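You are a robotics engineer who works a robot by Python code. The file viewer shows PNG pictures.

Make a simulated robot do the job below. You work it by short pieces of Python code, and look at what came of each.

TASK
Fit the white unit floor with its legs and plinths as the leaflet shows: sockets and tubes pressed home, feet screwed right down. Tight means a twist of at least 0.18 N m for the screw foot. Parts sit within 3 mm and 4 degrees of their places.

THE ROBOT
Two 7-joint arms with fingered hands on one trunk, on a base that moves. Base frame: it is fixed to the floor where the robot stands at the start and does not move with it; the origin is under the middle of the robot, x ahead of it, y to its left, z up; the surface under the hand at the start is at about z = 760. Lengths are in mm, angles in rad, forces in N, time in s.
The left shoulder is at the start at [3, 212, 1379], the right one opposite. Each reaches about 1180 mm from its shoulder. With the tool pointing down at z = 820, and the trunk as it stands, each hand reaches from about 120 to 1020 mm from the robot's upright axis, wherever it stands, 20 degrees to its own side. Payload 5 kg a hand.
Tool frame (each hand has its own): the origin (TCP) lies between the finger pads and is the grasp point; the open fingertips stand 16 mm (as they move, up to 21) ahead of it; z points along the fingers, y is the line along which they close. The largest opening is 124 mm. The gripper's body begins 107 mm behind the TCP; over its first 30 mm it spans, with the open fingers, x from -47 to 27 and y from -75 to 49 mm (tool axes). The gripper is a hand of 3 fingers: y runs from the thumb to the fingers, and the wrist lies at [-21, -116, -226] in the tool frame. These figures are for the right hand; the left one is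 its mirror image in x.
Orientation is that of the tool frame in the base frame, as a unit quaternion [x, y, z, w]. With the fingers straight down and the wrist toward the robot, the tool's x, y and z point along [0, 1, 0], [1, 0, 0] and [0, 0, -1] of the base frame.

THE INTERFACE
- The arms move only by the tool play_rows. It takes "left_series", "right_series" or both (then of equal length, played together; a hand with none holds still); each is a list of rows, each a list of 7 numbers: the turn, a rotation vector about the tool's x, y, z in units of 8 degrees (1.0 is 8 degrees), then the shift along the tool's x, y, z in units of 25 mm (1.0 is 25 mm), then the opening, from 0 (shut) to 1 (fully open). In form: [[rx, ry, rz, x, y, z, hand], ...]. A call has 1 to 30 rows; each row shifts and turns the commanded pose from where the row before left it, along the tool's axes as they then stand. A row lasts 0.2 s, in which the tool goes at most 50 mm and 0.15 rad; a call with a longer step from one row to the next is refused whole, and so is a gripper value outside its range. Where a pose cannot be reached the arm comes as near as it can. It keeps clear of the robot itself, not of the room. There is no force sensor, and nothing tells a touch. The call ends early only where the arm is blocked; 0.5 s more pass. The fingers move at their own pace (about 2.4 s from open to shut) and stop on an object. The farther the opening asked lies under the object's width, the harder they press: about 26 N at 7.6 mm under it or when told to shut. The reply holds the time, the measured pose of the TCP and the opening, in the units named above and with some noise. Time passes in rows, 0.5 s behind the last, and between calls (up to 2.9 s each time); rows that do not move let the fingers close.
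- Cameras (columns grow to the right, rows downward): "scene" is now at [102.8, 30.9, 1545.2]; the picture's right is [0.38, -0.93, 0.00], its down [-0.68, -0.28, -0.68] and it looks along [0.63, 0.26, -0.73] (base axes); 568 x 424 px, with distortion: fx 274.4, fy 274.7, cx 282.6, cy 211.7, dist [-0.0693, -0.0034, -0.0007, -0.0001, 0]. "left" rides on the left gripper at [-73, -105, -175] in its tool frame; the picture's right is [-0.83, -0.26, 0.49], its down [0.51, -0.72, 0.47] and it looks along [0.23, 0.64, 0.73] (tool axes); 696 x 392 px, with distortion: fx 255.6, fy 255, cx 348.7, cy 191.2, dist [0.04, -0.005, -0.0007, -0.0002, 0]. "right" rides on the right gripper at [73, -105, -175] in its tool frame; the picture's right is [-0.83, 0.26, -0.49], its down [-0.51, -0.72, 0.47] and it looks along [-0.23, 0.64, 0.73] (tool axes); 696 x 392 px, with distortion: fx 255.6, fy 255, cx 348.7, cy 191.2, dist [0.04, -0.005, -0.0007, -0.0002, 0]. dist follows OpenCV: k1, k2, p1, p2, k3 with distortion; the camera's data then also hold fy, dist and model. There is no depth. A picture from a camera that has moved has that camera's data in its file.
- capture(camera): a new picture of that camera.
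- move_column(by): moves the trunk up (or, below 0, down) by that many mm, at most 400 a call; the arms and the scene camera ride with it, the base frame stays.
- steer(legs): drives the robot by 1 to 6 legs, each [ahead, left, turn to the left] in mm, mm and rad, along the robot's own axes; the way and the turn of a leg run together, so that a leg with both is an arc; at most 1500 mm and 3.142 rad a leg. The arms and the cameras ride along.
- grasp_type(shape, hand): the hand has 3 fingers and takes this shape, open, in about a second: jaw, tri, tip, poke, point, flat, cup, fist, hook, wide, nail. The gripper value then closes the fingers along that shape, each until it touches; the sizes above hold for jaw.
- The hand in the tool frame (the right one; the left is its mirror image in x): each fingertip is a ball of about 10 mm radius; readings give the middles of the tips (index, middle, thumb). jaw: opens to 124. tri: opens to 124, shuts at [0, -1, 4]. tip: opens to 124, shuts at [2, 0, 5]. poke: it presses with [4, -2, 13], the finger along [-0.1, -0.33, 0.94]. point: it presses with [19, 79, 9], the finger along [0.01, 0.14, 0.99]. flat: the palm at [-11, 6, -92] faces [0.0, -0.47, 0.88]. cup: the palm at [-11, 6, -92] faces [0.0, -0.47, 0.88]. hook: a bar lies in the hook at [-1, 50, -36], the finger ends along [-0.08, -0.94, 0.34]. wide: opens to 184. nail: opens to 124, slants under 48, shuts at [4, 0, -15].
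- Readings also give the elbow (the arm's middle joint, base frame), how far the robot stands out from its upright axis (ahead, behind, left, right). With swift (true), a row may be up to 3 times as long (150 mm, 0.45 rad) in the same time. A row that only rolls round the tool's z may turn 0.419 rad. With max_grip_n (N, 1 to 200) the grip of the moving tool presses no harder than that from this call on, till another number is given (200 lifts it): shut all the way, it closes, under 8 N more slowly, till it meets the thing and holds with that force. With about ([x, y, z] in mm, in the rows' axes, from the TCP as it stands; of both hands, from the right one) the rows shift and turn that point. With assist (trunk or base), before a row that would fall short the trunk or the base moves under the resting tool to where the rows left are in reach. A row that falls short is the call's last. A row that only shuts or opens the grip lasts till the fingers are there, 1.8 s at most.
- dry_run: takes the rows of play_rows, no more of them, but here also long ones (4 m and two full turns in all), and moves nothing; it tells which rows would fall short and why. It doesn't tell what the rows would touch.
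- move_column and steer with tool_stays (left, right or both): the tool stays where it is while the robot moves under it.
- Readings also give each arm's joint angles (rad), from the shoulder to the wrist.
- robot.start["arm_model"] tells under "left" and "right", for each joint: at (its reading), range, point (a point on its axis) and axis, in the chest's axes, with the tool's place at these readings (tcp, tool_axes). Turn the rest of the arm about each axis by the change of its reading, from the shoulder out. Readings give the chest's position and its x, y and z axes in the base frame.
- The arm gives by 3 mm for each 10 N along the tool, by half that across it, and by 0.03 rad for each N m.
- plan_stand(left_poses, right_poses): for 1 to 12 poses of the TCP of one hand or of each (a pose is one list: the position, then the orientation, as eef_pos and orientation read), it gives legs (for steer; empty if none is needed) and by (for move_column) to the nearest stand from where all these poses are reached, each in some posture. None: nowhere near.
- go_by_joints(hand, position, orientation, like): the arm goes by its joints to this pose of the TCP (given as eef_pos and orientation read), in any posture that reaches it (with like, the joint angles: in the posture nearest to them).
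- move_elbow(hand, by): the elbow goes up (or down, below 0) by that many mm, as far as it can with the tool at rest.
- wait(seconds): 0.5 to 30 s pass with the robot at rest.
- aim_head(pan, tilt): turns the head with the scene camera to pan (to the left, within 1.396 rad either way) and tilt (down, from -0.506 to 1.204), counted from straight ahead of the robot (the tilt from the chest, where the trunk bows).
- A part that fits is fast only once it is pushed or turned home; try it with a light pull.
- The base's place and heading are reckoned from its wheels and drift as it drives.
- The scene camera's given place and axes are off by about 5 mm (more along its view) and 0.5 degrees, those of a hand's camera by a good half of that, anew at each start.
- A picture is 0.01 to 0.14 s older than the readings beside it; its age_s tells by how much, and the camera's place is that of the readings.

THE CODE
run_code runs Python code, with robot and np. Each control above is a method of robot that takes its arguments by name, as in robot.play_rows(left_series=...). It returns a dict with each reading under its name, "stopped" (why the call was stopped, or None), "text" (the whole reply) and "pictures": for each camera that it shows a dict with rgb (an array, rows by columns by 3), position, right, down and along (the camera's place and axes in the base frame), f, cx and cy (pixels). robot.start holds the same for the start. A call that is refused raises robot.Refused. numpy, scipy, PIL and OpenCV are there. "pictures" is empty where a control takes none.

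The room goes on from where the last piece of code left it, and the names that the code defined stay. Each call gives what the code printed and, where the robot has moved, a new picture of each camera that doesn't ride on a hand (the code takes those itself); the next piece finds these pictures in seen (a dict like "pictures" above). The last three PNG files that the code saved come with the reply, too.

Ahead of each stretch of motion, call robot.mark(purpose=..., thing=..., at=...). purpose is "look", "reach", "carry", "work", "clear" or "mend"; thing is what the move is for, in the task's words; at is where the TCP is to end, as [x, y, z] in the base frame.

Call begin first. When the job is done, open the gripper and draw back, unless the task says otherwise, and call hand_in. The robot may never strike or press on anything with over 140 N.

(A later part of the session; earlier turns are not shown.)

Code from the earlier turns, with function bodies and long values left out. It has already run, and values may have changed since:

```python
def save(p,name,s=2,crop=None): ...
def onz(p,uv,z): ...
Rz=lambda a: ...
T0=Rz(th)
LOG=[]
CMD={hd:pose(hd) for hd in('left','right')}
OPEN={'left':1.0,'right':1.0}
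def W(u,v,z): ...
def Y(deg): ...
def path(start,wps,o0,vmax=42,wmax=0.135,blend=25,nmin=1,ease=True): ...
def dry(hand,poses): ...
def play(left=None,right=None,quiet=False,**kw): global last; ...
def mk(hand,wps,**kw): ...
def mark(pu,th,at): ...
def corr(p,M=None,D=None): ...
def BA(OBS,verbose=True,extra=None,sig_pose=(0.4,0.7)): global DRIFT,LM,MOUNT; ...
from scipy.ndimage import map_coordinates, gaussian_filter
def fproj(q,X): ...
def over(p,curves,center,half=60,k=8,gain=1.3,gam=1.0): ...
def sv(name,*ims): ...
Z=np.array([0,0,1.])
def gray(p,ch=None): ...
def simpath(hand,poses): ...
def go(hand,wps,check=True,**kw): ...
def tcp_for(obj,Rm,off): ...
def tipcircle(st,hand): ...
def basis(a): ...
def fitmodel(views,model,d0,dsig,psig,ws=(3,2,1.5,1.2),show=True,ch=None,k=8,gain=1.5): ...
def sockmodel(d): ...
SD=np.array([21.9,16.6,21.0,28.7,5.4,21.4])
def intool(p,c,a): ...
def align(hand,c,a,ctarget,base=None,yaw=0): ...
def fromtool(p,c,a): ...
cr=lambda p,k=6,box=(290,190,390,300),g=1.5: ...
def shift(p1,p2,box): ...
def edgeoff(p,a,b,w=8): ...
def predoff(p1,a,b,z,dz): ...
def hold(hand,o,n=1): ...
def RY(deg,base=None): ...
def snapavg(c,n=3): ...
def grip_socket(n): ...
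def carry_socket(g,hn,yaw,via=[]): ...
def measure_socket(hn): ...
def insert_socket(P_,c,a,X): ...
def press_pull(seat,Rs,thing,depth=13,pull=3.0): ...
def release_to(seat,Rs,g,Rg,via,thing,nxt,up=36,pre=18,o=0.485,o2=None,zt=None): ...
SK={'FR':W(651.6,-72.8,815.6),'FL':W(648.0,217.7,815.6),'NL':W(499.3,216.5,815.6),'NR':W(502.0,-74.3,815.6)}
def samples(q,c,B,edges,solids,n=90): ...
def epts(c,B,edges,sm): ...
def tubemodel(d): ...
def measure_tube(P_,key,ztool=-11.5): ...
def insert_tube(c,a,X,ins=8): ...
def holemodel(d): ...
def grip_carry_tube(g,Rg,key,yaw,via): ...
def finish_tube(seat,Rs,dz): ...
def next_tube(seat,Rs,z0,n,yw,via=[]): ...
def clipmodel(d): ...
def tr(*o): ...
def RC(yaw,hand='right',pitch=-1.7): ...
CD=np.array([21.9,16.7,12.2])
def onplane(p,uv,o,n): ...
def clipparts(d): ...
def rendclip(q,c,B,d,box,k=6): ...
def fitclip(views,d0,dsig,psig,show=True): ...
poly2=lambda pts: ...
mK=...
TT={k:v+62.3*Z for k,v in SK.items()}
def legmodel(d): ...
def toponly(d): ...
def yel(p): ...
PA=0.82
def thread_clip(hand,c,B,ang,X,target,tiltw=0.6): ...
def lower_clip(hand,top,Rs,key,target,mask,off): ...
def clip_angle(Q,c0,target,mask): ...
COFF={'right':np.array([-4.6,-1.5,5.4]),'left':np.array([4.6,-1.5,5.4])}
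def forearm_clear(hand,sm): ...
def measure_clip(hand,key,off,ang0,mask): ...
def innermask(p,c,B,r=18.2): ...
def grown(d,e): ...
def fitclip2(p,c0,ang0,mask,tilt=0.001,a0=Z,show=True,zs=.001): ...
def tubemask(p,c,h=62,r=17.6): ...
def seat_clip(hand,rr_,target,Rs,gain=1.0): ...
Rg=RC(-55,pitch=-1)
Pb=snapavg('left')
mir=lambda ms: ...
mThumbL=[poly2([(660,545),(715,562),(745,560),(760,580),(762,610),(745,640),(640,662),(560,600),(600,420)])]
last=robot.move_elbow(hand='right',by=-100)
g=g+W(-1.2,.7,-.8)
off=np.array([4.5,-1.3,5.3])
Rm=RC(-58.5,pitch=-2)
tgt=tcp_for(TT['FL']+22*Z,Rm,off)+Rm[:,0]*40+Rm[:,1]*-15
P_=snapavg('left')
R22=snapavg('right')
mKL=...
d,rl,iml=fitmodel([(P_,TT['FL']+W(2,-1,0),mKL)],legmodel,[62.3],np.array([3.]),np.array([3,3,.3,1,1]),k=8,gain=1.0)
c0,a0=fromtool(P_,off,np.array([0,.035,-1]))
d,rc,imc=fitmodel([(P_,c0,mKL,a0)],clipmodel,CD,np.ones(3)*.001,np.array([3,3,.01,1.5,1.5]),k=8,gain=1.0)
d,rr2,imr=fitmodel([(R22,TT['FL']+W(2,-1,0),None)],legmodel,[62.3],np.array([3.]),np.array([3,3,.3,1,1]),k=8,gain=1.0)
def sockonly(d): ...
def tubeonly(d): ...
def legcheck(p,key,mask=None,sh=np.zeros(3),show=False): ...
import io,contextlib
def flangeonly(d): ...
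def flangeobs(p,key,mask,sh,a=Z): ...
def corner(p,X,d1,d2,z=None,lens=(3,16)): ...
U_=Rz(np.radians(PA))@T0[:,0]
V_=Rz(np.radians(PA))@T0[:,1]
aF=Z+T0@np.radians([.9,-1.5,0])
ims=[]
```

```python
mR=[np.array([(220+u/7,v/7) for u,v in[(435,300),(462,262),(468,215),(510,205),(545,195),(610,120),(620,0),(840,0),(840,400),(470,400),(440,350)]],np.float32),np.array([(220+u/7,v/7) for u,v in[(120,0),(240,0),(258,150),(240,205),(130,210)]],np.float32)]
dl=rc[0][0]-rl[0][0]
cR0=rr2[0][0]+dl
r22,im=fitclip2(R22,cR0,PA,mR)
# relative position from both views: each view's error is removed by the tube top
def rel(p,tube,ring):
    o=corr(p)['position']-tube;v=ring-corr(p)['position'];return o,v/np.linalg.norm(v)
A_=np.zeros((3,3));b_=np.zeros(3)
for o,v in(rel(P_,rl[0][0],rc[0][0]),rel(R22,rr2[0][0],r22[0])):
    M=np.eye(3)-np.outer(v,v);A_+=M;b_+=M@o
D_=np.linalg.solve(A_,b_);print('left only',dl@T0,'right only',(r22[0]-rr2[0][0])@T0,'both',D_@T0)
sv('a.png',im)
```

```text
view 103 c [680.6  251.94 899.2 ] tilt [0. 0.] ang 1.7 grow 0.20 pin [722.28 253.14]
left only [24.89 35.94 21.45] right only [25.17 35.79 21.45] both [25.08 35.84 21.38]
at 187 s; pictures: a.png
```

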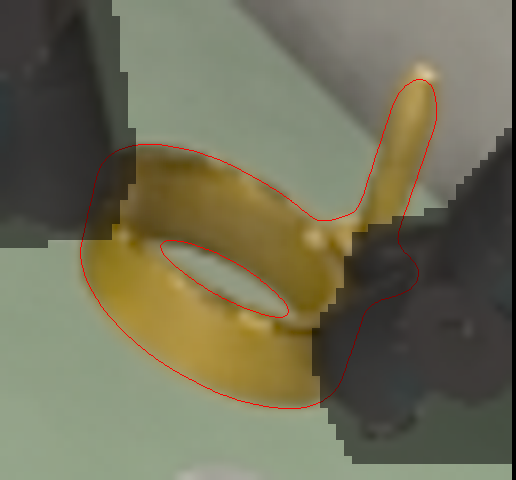

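```python
X=rl[0][0];c=X+D_;a=Z+T0@np.radians([-.4,1.5,0])
top,Rs=thread_clip('left',c,basis(a),1.7,X,PA,tiltw=1.0)
Q1=snapavg('left');R23=snapavg('right')
sv('b.png',cr(P_,6,(310,200,410,310),1.3),cr(Q1,6,(310,200,410,310),1.3),cr(R23,6,(230,20,330,130),1.3))
```

```text
left t 189.4 tcp [646.51 211.95 886.  ] err [ 0.57 -0.25  0.46] rot [-0.34 -0.06  0.18] w 36.0 
   elbow [249.52 546.09 958.9 ] q [0.459, 0.34, -0.49, 1.876, 0.752, -1.381, -0.394] chest [29.0, 197.5, 1380.8]
at 189 s; pictures: scene, b.png
```

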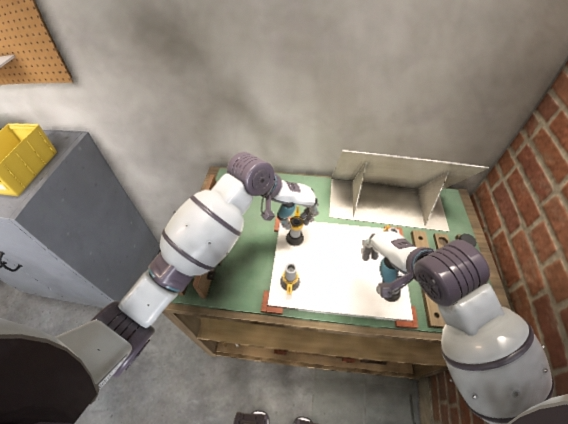

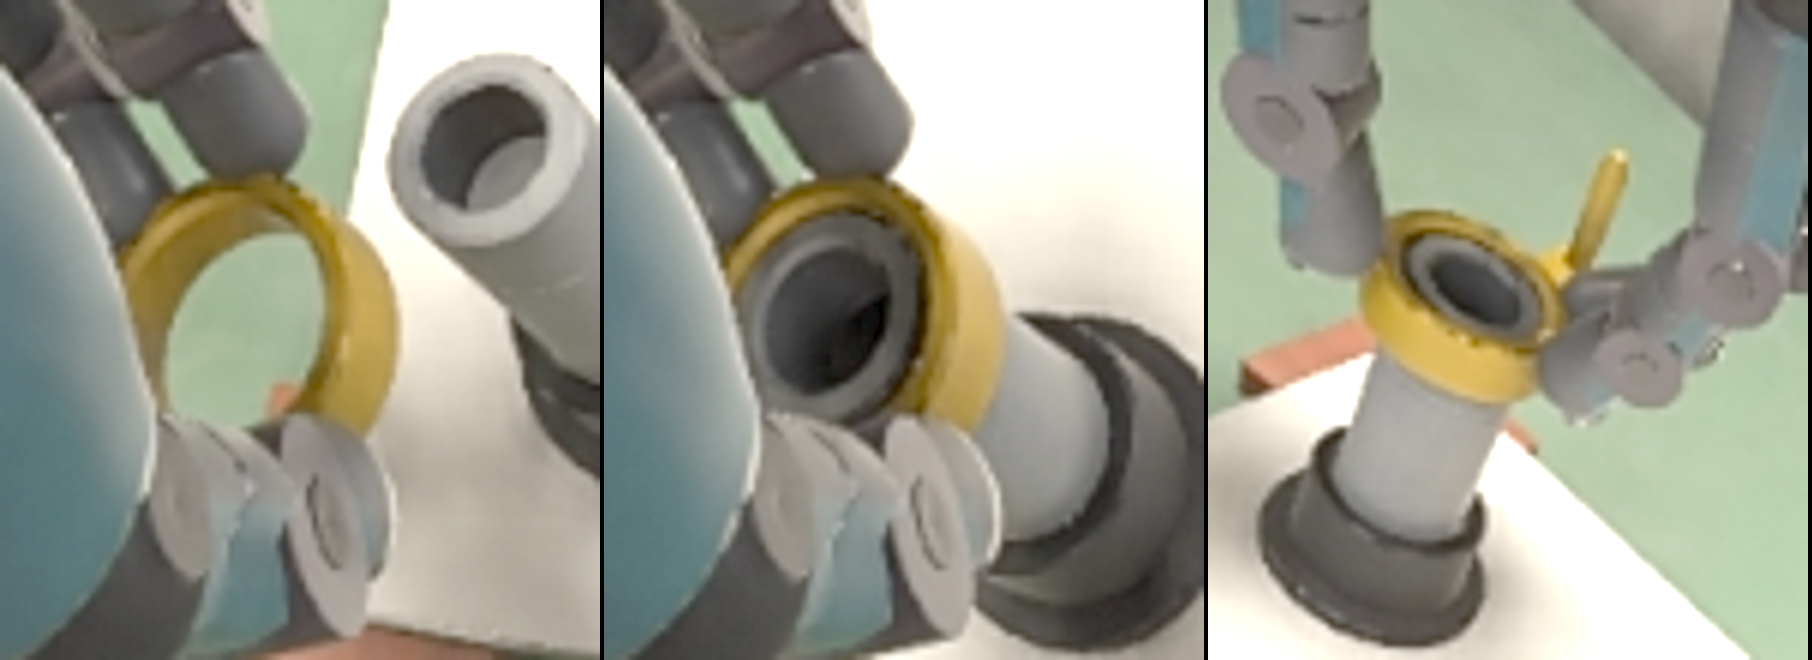

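```python
mR=[np.array([(230+(u-1208)/6,20+v/6) for u,v in[(1538,350),(1562,310),(1565,280),(1620,265),(1690,220),(1700,0),(1808,0),(1808,430),(1560,430)]],np.float32),np.array([(230+(u-1208)/6,20+v/6) for u,v in[(1220,0),(1385,100),(1388,240),(1365,275),(1280,270)]],np.float32)]
c0=rr2[0][0]+2*Z
r23,im=fitclip2(R23,c0,PA,mR+[innermask(R23,c0,basis(Z))])
tipuv=(230+(1619-1208+.5)/6-.5,20+(156+.5)/6-.5);pt_=onz(corr(R23),tipuv,r23[0][2]+21.8);print('pin tip - ring',(pt_-r23[0])@T0)
cor=np.clip(PA-r23[2],-2,2)*0.7;c_=np.r_[X[:2],0];Qz=Rz(np.radians(cor));Rs=Qz@Rs;top=c_+Qz@(top-c_)
pf=top+W(-.9,1.4,-63.2);Rf=Rs
pa=mk('left',[(pf+3*Z,Rf,0)],vmax=12)+[(pf,Rf,0)]*2
play(left=pa);mark("clear","clip",pf+90*Z);play(left=[(pf,Rf,.44)])
Q3=snapavg('left');R24=snapavg('right')
sv('a.png',im,cr(Q3,5,(300,200,420,320),1.3),cr(R24,6,(220,40,320,140),1.3))
```

```text
view 105 c [654.   217.09 879.75] tilt [0. 0.] ang 0.3 grow -0.03 pin [695.7  217.32]
pin tip - ring [44.45  1.52 21.8 ]
left t 191.4 tcp [645.07 214.42 836.3 ] err [0.01 0.86 3.96] rot [-0.22 -0.04 -0.18] w 34.5 
   elbow [231.47 548.45 952.2 ] q [0.421, 0.34, -0.51, 1.806, 0.738, -1.288, -0.447] chest [27.6, 197.2, 1381.8]  
left t 192.8 tcp [644.93 214.03 833.6 ] err [-0.13  0.47  1.26] rot [-0.2  -0.15 -0.18] w 53.5 
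   elbow [232.33 548.05 955.1 ] q [0.419, 0.34, -0.51, 1.803, 0.738, -1.283, -0.45] chest [29.7, 197.5, 1382.0]
at 193 s; pictures: scene, a.png
```

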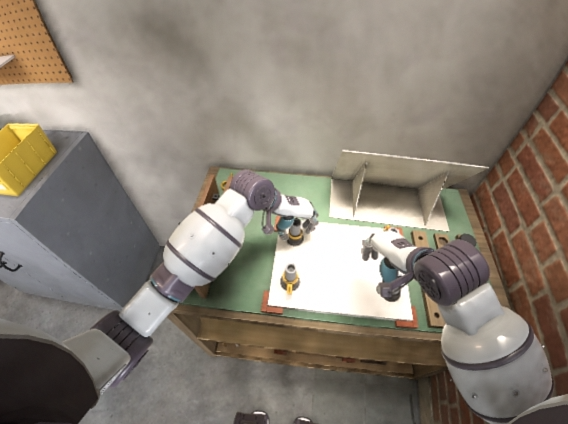

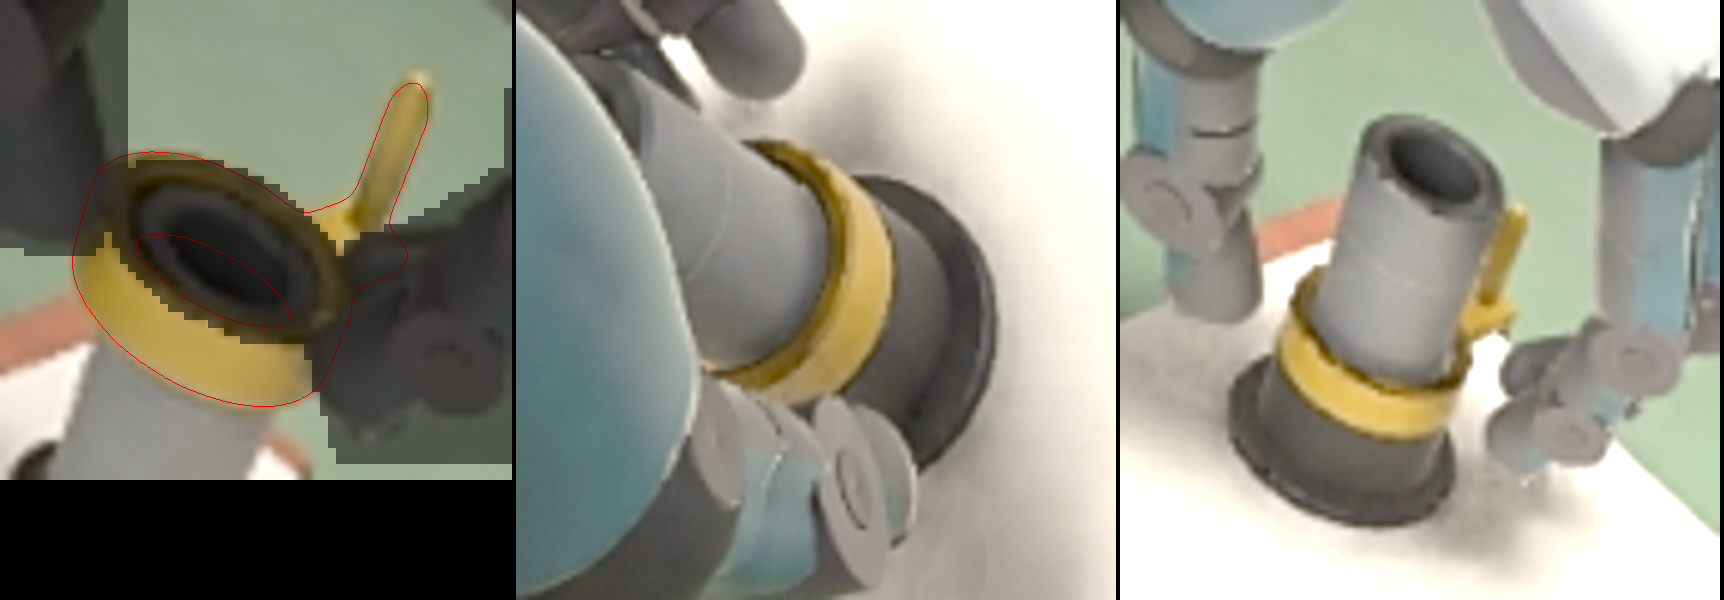

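```python
c0=SK['FL']+W(4,-1,12.5)
r24,im=fitclip2(R24,c0,PA,[tubemask(R24,c0+W(1,-1,0),50)]);sv('a.png',im)
CMD['left']=(CMD['left'][0]+W(.4,-.4,.9),CMD['left'][1])
LM['c3']=W(857.8,499.6,784.5)
Rg=RC(90,pitch=-1);g=tcp_for(LM['c3'],Rg,COFF['left']);print(g@T0)
paL=mk('left',[(CMD['left'][0]+90*Z,Rf,.44),(W(740,360,935),RC(15),.44),(g+135*Z,Rg,.44),(g+105*Z,Rg,.44)],vmax=36,blend=12)
smL=simpath('left',paL+path(paL[-1][:2],[(g,Rg,.44)],.44));print(smL[-1],np.abs(np.diff(smL[:,3:10],axis=0)).max(0));dry('left',paL+[(g,Rg,.44)])
RF=Y(-15);paR=mk('right',[(W(590,-230,925),Y(-8),.58),(W(621,-345,885),RF,.58)],vmax=26,blend=14);smR=simpath('right',paR)
```

```text
view 107 c [649.96 216.24 828.1 ] tilt [0. 0.] ang -0.0 grow -0.46 pin [691.66 216.21]
[862.4  501.01 789.93]
sim: elbow v 400.0 552.0 z 942.0 1040.0 end elbow [ 399.  400. 1030.] q [ 0.8  -0.01 -0.05  0.94 -0.64 -1.63  1.58] err 0.0 stand 10.0
[ 398.63  399.84 1030.09    0.8    -0.01   -0.05    0.94   -0.64   -1.63    1.58    0.  ] [0.06 0.02 0.03 0.11 0.09 0.06 0.1 ]
25 every row is in reach
left fingertips at the last pose, as now bent (base frame): [[809.0, 628.0, 785.0], [785.0, 626.0, 785.0], [808.0, 552.0, 785.0]]
sim: elbow v -339.0 -282.0 z 979.0 1023.0 end elbow [  69. -339. 1023.] q [ 0.01  0.72  0.2   1.88  0.55 -1.22  0.34] err 0.0 stand 127.0
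at 193 s; pictures: scene, a.png
```

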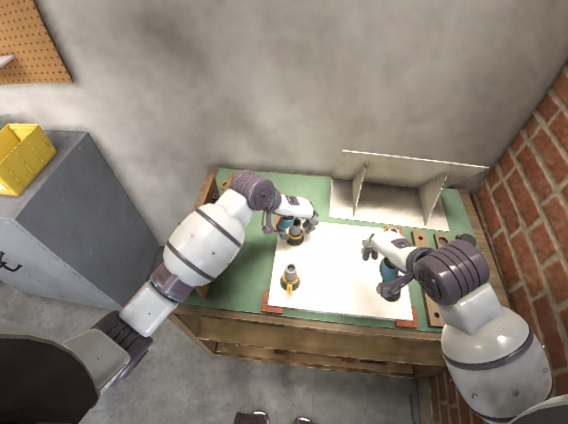

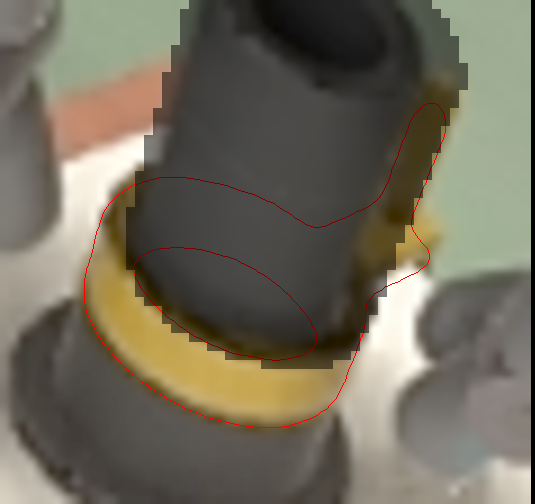

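```python
mark("reach","clip",g)
play(left=paL,right=paR);print(last['stands out'])
Pb=snapavg('left');R25=snapavg('right');save(Pb,'a.png',2);save(R25,'b.png',2)
r0,im=fitclip2(Pb,LM['c3'],-16.4,mThumbL);sv('c.png',im)
```

```text
left t 198.3 tcp [863.86 502.11 894.6 ] err [ 1.46  1.1  -0.33] rot [-0.1  -0.28  0.23] w 53.6 
   elbow [ 406.58  431.49 1040.3 ] q [0.833, 0.075, -0.185, 1.126, -0.503, -1.852, 1.525] chest [29.3, 197.4, 1382.2]  
right t 198.3 tcp [ 621.91 -346.15  882.6 ] err [ 0.91 -1.15 -2.4 ] rot [ 0.09  0.06 -0.11] w 69.9 
   elbow [  71.91 -337.82 1020.2 ] q [0.017, 0.716, 0.199, 1.874, 0.548, -1.216, 0.335] chest [29.3, 197.4, 1382.2]  
[887.0, 260.0, 387.0, 630.0]
view 108 c [858.58 497.41 784.5 ] tilt [0. 0.] ang -15.6 grow 0.60 pin [898.74 486.17]
at 198 s; pictures: scene, a.png, b.png, c.png
```

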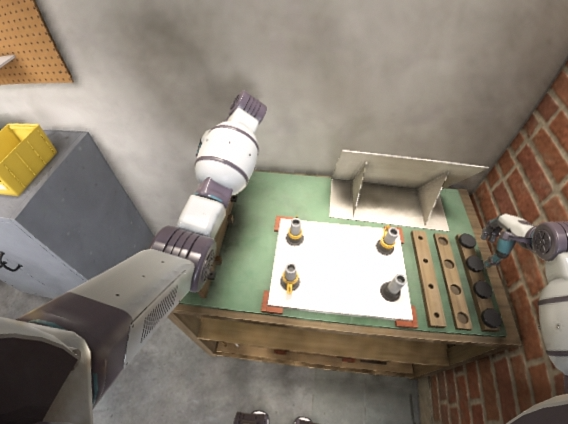

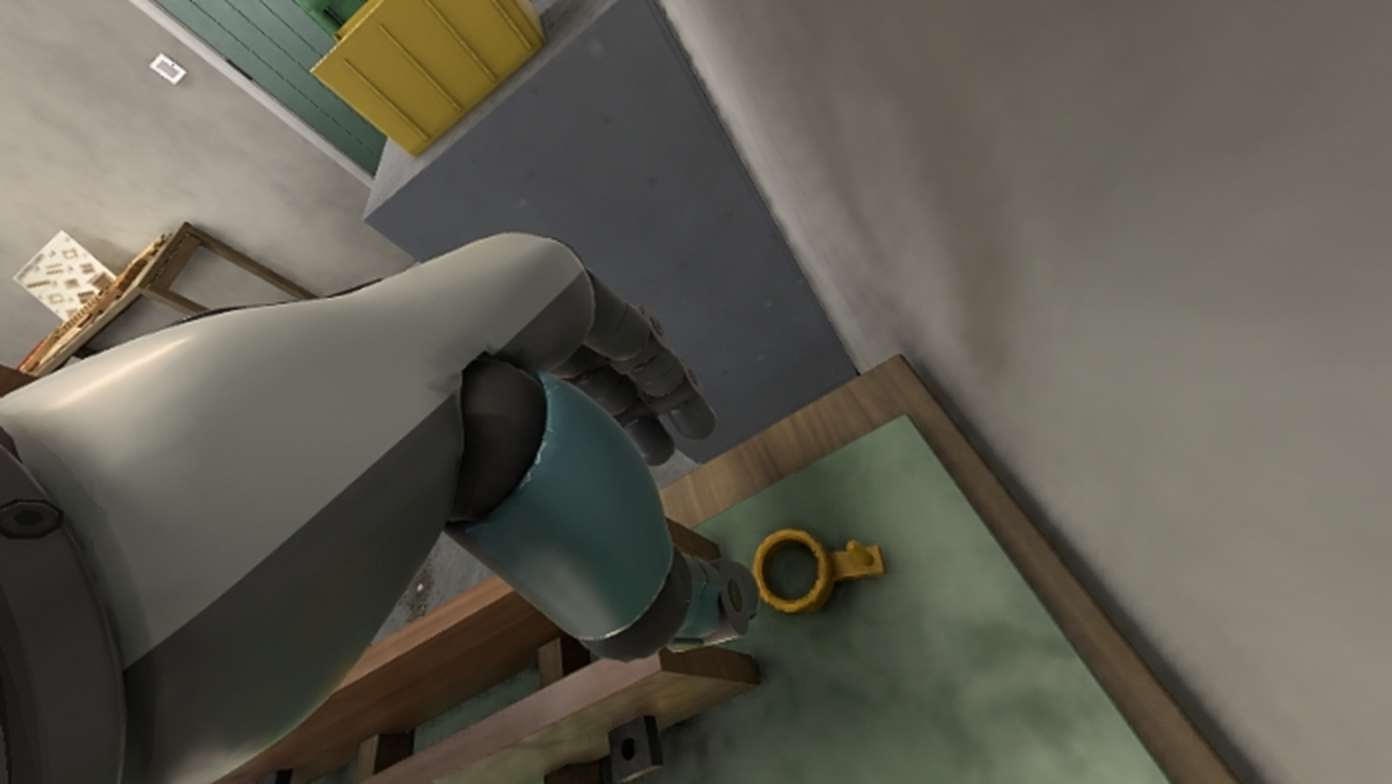

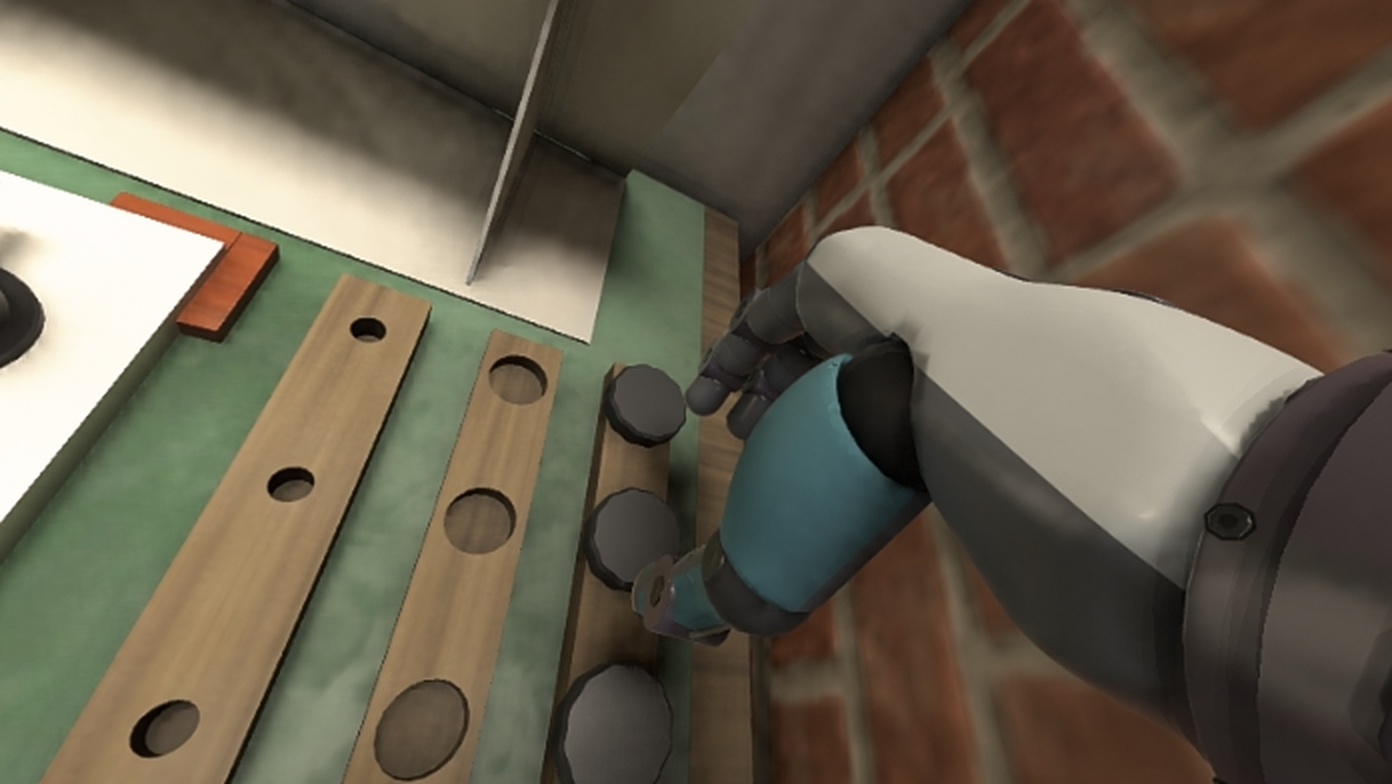

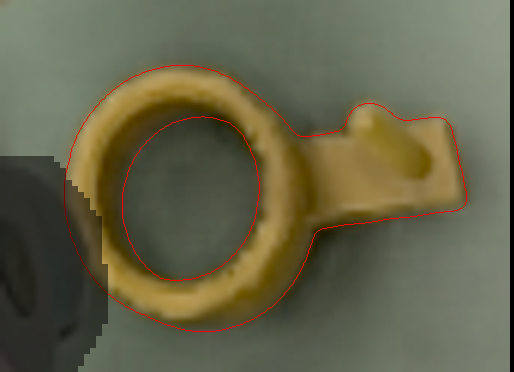

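```python
import inspect
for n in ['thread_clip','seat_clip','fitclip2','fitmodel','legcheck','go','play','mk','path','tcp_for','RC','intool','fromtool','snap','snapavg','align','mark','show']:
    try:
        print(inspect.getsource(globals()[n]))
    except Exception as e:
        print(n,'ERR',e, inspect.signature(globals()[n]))
print(LM.keys(), COFF, CMD, OPEN)
```

```text
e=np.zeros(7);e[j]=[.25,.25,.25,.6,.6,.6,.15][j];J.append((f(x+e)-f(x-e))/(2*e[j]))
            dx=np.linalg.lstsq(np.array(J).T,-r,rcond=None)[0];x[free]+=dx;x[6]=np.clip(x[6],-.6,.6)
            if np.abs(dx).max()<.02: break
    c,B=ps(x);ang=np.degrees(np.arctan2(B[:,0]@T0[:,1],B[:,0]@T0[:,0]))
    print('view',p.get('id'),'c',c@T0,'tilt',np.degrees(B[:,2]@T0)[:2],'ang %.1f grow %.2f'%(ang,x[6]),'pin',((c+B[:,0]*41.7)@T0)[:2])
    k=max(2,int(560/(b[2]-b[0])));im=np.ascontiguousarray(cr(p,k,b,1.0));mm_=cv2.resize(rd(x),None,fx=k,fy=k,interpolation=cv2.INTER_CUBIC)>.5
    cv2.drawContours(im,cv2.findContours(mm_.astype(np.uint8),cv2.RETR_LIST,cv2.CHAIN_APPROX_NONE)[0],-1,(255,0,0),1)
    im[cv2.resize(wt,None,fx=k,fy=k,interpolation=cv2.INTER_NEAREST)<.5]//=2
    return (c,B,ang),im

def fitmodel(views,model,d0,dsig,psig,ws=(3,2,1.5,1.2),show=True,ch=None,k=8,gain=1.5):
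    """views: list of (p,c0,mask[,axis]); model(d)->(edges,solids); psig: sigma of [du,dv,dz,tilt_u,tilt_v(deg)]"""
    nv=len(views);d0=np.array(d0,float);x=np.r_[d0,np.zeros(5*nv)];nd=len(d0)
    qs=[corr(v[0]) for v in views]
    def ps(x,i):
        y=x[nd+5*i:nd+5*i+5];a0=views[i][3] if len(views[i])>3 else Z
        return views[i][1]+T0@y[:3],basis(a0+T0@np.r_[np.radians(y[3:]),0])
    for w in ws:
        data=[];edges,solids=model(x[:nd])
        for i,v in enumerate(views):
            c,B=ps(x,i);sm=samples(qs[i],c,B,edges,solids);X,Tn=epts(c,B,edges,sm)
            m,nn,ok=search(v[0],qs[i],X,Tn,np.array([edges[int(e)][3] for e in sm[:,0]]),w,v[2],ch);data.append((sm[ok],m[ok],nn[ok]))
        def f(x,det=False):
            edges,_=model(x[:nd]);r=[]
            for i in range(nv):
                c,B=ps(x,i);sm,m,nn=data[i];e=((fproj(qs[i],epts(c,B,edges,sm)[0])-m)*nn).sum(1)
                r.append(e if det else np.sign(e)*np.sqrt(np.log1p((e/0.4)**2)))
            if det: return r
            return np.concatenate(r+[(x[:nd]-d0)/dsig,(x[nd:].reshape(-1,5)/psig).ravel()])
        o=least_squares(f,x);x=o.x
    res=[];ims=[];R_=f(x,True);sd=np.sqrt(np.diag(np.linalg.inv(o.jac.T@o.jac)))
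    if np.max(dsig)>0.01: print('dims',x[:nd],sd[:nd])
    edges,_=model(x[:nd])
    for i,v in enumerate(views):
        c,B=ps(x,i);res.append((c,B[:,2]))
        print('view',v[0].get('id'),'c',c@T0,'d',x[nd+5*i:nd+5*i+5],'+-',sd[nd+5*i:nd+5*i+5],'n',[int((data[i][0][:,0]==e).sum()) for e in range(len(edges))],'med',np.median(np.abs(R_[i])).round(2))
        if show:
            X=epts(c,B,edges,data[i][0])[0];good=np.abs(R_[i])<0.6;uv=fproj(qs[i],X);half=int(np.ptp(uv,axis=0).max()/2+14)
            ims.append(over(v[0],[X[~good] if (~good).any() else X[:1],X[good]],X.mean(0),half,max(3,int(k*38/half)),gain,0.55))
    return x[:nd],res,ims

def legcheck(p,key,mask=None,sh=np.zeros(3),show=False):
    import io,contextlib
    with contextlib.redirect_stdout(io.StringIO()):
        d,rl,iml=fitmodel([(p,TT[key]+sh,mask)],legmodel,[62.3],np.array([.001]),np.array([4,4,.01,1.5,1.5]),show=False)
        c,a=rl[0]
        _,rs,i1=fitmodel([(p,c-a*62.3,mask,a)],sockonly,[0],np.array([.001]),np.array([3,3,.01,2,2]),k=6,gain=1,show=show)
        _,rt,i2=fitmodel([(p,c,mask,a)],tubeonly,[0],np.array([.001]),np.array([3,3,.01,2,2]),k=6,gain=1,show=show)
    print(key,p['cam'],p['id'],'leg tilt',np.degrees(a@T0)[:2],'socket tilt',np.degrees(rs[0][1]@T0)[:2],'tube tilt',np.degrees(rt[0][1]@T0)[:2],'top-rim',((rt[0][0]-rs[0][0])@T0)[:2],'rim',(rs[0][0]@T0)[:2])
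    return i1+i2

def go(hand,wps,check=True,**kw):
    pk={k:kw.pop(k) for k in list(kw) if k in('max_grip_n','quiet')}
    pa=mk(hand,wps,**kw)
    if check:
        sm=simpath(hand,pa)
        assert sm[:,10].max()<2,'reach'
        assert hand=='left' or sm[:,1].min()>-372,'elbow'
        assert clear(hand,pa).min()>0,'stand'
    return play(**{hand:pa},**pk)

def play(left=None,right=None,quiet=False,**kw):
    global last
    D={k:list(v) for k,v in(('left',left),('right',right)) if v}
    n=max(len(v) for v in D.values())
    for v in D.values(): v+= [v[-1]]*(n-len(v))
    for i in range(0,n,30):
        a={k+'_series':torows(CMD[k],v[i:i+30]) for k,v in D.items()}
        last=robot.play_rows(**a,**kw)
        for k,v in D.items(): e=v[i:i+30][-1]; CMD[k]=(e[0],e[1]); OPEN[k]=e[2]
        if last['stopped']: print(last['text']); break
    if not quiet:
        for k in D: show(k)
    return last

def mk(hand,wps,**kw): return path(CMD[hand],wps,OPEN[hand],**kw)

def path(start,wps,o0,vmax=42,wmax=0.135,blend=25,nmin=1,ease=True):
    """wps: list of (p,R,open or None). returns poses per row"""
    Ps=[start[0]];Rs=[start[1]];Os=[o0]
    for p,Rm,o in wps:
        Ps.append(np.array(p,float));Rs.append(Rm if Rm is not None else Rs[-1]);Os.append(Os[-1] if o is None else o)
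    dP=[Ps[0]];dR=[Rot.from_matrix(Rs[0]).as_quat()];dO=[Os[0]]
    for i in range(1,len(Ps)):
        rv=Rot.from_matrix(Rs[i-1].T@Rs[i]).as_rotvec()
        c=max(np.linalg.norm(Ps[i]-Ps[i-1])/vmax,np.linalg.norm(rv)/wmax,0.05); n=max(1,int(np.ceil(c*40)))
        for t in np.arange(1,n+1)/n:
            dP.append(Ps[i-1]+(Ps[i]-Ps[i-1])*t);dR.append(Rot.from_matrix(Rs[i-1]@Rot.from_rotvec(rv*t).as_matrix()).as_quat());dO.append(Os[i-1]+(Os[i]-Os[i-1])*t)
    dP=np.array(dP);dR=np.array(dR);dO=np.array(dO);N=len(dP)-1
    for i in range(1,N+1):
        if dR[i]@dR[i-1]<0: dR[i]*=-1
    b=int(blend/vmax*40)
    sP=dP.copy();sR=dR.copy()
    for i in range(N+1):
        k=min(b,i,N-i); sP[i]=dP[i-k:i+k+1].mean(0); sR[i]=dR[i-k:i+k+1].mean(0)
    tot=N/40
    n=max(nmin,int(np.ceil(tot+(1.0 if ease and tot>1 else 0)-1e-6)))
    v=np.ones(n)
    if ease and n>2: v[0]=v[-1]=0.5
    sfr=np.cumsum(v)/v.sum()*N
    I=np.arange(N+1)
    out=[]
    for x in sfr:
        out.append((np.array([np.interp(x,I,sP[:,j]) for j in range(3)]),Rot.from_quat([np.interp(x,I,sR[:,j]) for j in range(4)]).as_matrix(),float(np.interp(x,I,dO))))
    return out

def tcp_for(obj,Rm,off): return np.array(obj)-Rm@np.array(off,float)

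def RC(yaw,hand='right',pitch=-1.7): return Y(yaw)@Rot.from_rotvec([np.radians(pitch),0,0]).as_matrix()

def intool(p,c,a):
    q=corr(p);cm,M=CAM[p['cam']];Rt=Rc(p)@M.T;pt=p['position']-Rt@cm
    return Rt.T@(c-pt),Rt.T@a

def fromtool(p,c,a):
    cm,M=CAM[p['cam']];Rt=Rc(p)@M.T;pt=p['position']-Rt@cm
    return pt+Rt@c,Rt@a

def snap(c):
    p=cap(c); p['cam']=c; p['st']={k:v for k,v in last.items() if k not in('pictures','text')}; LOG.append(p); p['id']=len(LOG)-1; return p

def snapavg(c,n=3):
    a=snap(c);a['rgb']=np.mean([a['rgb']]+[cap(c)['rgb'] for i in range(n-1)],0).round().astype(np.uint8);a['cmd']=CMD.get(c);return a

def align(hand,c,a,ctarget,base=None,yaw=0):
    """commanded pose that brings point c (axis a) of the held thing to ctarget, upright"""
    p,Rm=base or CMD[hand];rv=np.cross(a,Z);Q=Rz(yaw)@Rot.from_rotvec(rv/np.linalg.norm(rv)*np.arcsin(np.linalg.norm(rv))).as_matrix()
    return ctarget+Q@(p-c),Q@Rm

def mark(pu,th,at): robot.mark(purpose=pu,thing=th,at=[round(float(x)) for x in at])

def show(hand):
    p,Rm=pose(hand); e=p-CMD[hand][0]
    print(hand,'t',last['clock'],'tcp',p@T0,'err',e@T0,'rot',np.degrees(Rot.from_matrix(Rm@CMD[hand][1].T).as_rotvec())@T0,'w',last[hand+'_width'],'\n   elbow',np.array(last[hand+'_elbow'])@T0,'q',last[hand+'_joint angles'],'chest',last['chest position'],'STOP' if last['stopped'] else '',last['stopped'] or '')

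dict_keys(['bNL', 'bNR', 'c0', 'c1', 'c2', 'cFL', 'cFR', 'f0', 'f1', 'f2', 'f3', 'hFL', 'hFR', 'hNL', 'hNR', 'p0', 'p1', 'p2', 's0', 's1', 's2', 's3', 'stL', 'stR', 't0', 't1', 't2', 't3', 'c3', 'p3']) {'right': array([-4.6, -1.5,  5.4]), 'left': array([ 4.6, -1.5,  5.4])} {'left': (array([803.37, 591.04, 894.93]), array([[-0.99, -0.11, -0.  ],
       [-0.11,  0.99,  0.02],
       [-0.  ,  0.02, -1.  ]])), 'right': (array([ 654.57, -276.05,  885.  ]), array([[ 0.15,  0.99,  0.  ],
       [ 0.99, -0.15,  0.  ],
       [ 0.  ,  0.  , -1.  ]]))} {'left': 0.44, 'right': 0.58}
at 198 s; pictures: none, as the robot has not moved
```

```python
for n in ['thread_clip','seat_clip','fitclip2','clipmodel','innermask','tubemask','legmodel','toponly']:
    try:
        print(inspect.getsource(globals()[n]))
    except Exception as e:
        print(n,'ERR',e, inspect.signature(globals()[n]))
p=snapavg('left'); print(p['id']); 
sv('a',cr(p,2,(0,0,696,392),1.0))
```

```text
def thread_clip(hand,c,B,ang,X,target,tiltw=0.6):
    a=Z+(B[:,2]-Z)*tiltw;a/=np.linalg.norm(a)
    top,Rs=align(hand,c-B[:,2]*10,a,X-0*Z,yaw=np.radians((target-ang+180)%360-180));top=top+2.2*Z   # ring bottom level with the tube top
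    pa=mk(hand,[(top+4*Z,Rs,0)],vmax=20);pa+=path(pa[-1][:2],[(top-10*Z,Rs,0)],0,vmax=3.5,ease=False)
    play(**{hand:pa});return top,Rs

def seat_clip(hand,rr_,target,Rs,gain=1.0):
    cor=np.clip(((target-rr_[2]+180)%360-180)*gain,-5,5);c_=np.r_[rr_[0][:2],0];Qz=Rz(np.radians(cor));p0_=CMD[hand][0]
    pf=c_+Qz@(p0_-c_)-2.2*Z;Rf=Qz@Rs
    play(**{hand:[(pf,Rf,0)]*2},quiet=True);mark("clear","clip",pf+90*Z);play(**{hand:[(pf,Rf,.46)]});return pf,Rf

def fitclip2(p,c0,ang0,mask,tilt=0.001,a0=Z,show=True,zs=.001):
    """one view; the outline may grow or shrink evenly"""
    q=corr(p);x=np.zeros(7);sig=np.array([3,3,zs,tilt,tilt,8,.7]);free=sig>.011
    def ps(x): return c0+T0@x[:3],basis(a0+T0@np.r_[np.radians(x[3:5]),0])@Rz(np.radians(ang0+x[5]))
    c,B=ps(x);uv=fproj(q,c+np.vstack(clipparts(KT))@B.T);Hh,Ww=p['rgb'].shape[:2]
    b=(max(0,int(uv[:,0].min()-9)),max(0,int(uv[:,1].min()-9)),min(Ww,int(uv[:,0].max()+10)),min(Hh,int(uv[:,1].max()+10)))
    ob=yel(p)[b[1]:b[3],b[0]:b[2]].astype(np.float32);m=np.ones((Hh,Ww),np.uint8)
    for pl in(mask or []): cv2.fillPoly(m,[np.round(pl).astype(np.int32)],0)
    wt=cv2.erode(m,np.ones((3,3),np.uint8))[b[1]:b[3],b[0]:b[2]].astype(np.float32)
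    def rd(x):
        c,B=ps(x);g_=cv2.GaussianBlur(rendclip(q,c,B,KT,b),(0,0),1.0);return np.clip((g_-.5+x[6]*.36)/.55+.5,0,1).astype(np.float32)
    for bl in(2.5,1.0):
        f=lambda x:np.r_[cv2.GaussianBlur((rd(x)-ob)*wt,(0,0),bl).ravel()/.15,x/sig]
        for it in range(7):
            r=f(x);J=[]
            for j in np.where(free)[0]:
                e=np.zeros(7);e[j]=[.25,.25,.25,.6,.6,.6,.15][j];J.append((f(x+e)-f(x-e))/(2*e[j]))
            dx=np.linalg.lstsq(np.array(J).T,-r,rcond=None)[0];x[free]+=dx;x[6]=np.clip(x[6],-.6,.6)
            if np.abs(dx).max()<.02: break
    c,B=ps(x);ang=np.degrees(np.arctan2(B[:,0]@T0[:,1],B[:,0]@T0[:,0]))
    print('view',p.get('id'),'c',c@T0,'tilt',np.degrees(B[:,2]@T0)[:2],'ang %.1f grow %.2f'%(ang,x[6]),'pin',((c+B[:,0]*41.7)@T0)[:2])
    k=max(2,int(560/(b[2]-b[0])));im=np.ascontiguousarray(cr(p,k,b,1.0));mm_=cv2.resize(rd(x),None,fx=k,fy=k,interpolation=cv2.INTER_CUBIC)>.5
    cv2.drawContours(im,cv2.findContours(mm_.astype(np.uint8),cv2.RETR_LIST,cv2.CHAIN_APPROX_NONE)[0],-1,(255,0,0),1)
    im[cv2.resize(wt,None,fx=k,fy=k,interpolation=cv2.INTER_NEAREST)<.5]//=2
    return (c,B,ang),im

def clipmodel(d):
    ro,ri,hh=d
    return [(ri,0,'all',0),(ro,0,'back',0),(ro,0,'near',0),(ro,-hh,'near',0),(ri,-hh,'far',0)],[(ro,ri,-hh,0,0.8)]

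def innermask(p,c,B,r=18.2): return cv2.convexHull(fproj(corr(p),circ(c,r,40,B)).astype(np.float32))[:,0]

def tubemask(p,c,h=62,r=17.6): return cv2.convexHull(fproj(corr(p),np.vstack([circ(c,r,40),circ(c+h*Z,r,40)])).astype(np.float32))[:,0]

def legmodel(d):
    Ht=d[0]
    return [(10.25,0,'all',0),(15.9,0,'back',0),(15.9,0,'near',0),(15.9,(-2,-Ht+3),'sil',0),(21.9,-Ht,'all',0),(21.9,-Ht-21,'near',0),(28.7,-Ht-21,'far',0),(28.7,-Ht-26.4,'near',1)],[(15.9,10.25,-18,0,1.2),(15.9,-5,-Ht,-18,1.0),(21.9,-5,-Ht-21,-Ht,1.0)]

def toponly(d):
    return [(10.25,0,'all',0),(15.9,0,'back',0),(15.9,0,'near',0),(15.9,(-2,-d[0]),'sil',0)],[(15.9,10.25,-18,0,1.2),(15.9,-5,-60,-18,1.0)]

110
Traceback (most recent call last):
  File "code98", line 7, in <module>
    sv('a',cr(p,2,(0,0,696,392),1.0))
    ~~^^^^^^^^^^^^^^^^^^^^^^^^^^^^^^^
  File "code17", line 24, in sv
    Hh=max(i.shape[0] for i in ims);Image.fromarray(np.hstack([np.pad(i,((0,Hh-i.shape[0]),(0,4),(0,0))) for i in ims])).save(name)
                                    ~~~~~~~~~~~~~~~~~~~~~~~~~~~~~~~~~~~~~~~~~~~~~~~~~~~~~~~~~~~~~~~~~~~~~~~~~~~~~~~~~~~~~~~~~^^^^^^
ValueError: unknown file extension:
at 198 s; pictures: none, as the robot has not moved
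```

```python
sv('a.png',cr(p,2,(0,0,696,392),1.0))
s=snapavg('scene'); sv('b.png',cr(s,2,(0,0,568,424),1.0))
print(g@T0, Rg, CMD['left'][0]@T0)
```

```text
[862.4  501.01 789.93] [[-0.99 -0.11 -0.  ]
 [-0.11  0.99  0.02]
 [ 0.    0.02 -1.  ]] [862.4  501.01 894.93]
at 198 s; pictures: a.png, b.png
```

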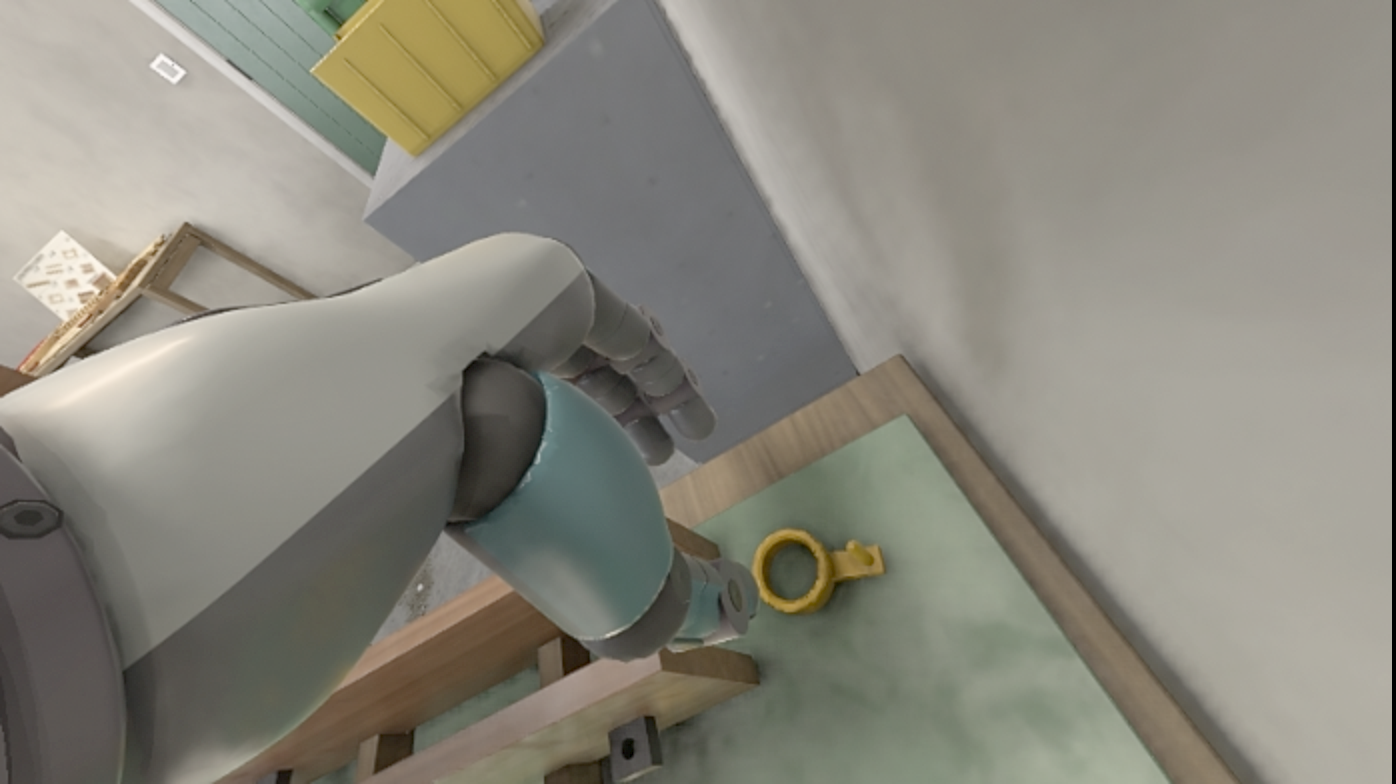

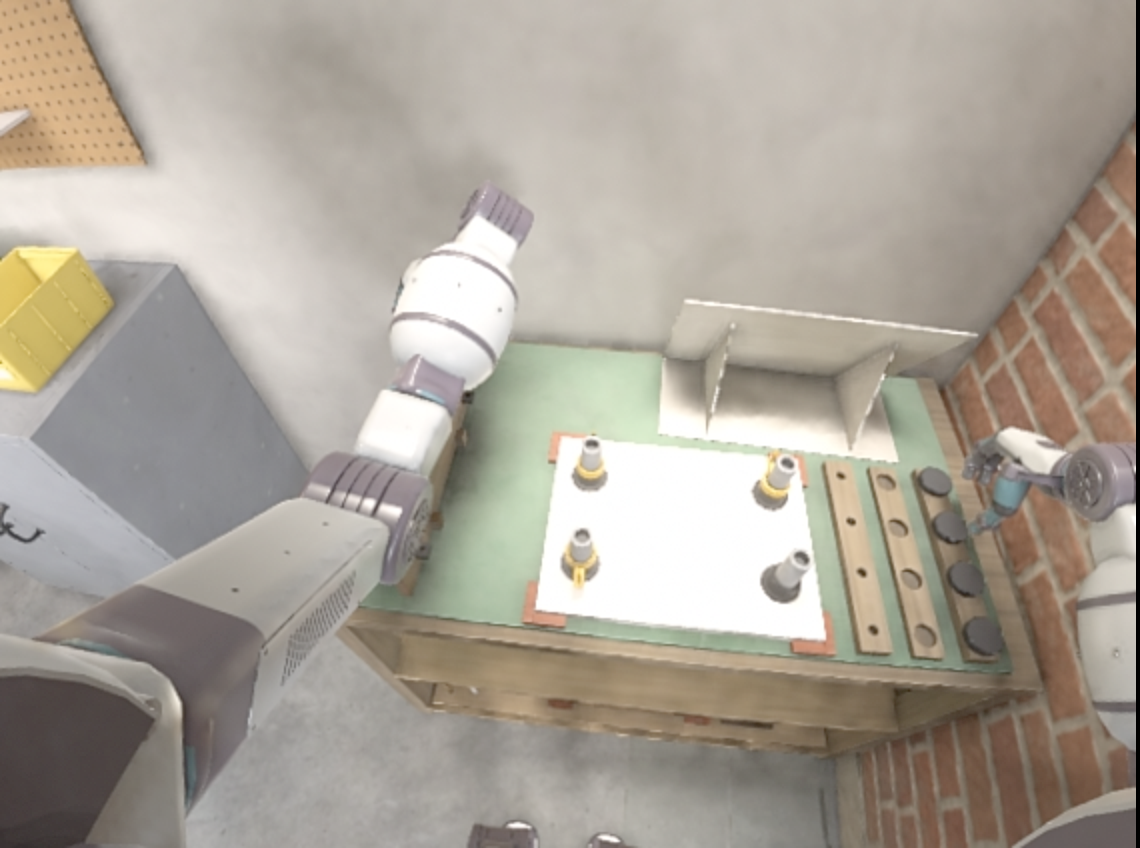

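```python
g=g+T0@np.array([0,-1.5,0])
mark("reach","clip",g)
go('left',[(g+32*Z,Rg,.44)],vmax=30)
p=snapavg('left')
(cc,Bc,angc),im=fitclip2(p,LM['c3'],-15.6+np.degrees(.108),[mThumbL] if not isinstance(mThumbL,list) else mThumbL)
print('in tool',intool(p,cc,Z)[0])
sv('a.png',cr(p,4,(250,150,500,350),1.0),im)
print(np.array(last['left_fingertips'])@T0)
```

```text
sim: elbow v 428.0 434.0 z 1033.0 1039.0 end elbow [ 401.  428. 1033.] q [ 0.81  0.06 -0.19  1.   -0.5  -1.73  1.6 ] err 0.0 stand 10.0
left t 199.5 tcp [863.33 500.05 820.9 ] err [ 0.93  0.55 -1.03] rot [-0.1  -0.28  0.23] w 53.6 
   elbow [ 402.39  429.93 1035.7 ] q [0.81, 0.066, -0.199, 0.998, -0.487, -1.731, 1.614] chest [29.2, 197.5, 1382.3]  
view 112 c [858.21 496.5  784.5 ] tilt [0. 0.] ang -14.5 grow 0.60 pin [898.59 486.09]
in tool [ 2.77 -4.08 35.48]
[[ -4.95  36.95   4.5 ]
 [ 18.49  35.11   6.2 ]
 [ -4.08 -38.58   4.2 ]]
at 200 s; pictures: scene, a.png
```

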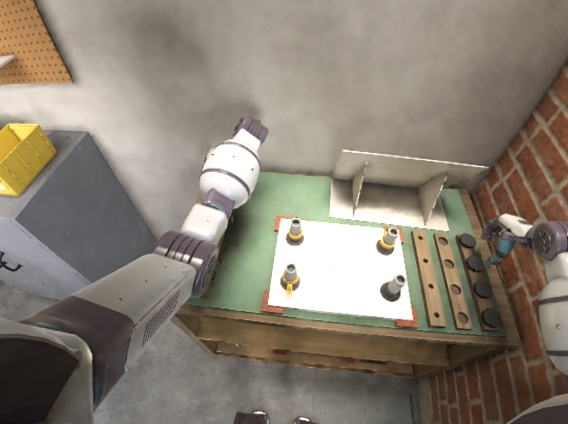

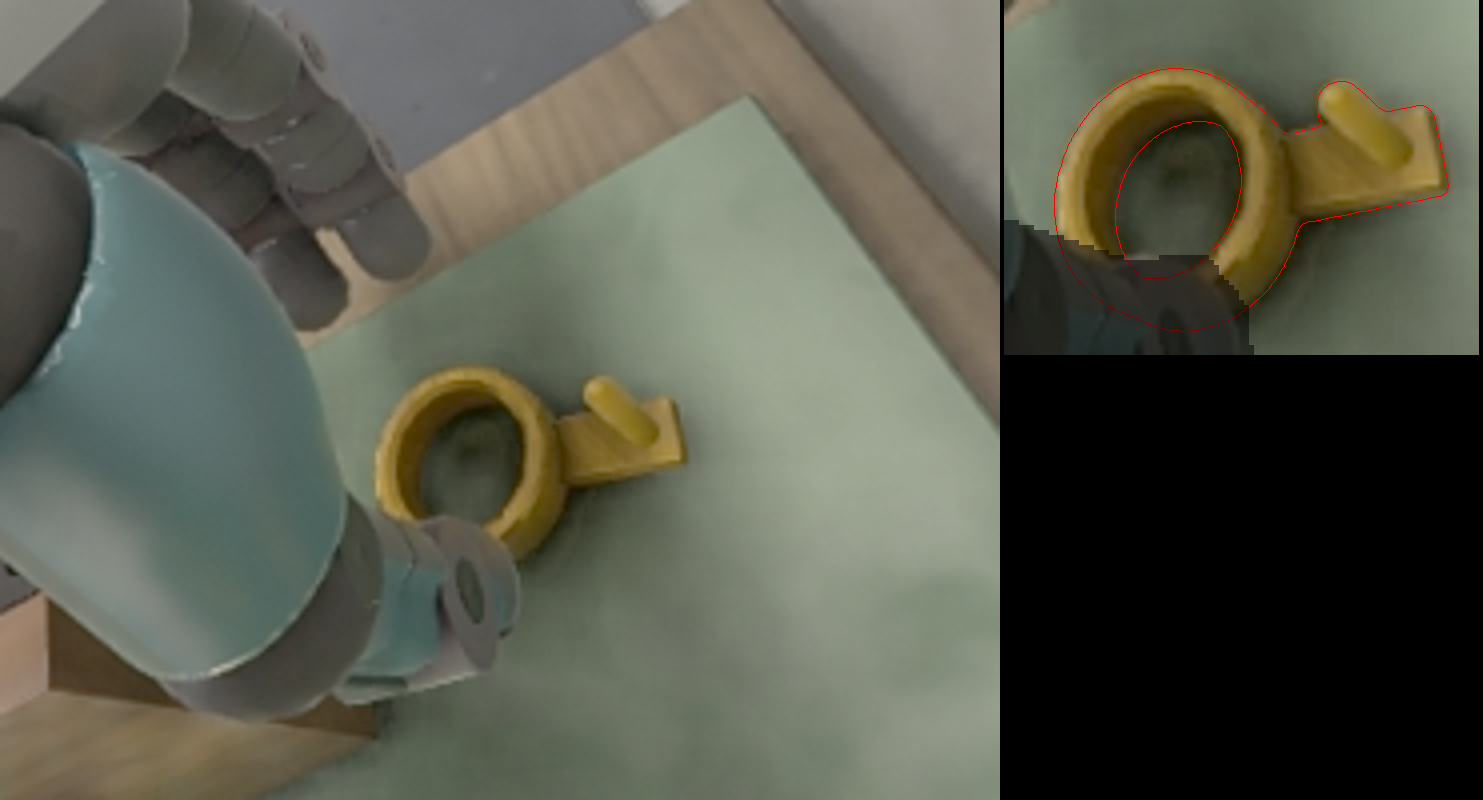

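```python
g=g+T0@np.array([1.2,-1.6,0.5])
go('left',[(g,Rg,.44)],vmax=16)
play(left=[(g,Rg,0)],max_grip_n=12)
p=snapavg('left')
sv('a.png',cr(p,4,(250,150,500,350),1.0))
print(last['left_width'],last['left_fingertips'])
```

```text
sim: elbow v 426.0 430.0 z 1034.0 1035.0 end elbow [ 402.  426. 1035.] q [ 0.81  0.06 -0.2   0.93 -0.49 -1.67  1.65] err 0.0 stand 8.0
left t 200.6 tcp [863.46 496.62 789.9 ] err [-0.14 -1.28 -0.53] rot [-0.1  -0.28  0.23] w 53.6 
   elbow [ 402.06  423.23 1037.7 ] q [0.812, 0.056, -0.197, 0.922, -0.49, -1.669, 1.651] chest [29.2, 197.4, 1382.2]  
left t 202.0 tcp [863.72 498.1  789.3 ] err [ 0.12  0.2  -1.13] rot [-0.1  -0.28  0.23] w 36.4 
   elbow [ 402.06  423.23 1037.7 ] q [0.812, 0.056, -0.197, 0.92, -0.49, -1.667, 1.653] chest [29.3, 197.4, 1382.2]  
36.4 [[-8.6, 24.3, 5.1], [14.8, 29.0, 4.8], [-0.3, -32.5, 3.2]]
at 202 s; pictures: scene, a.png
```

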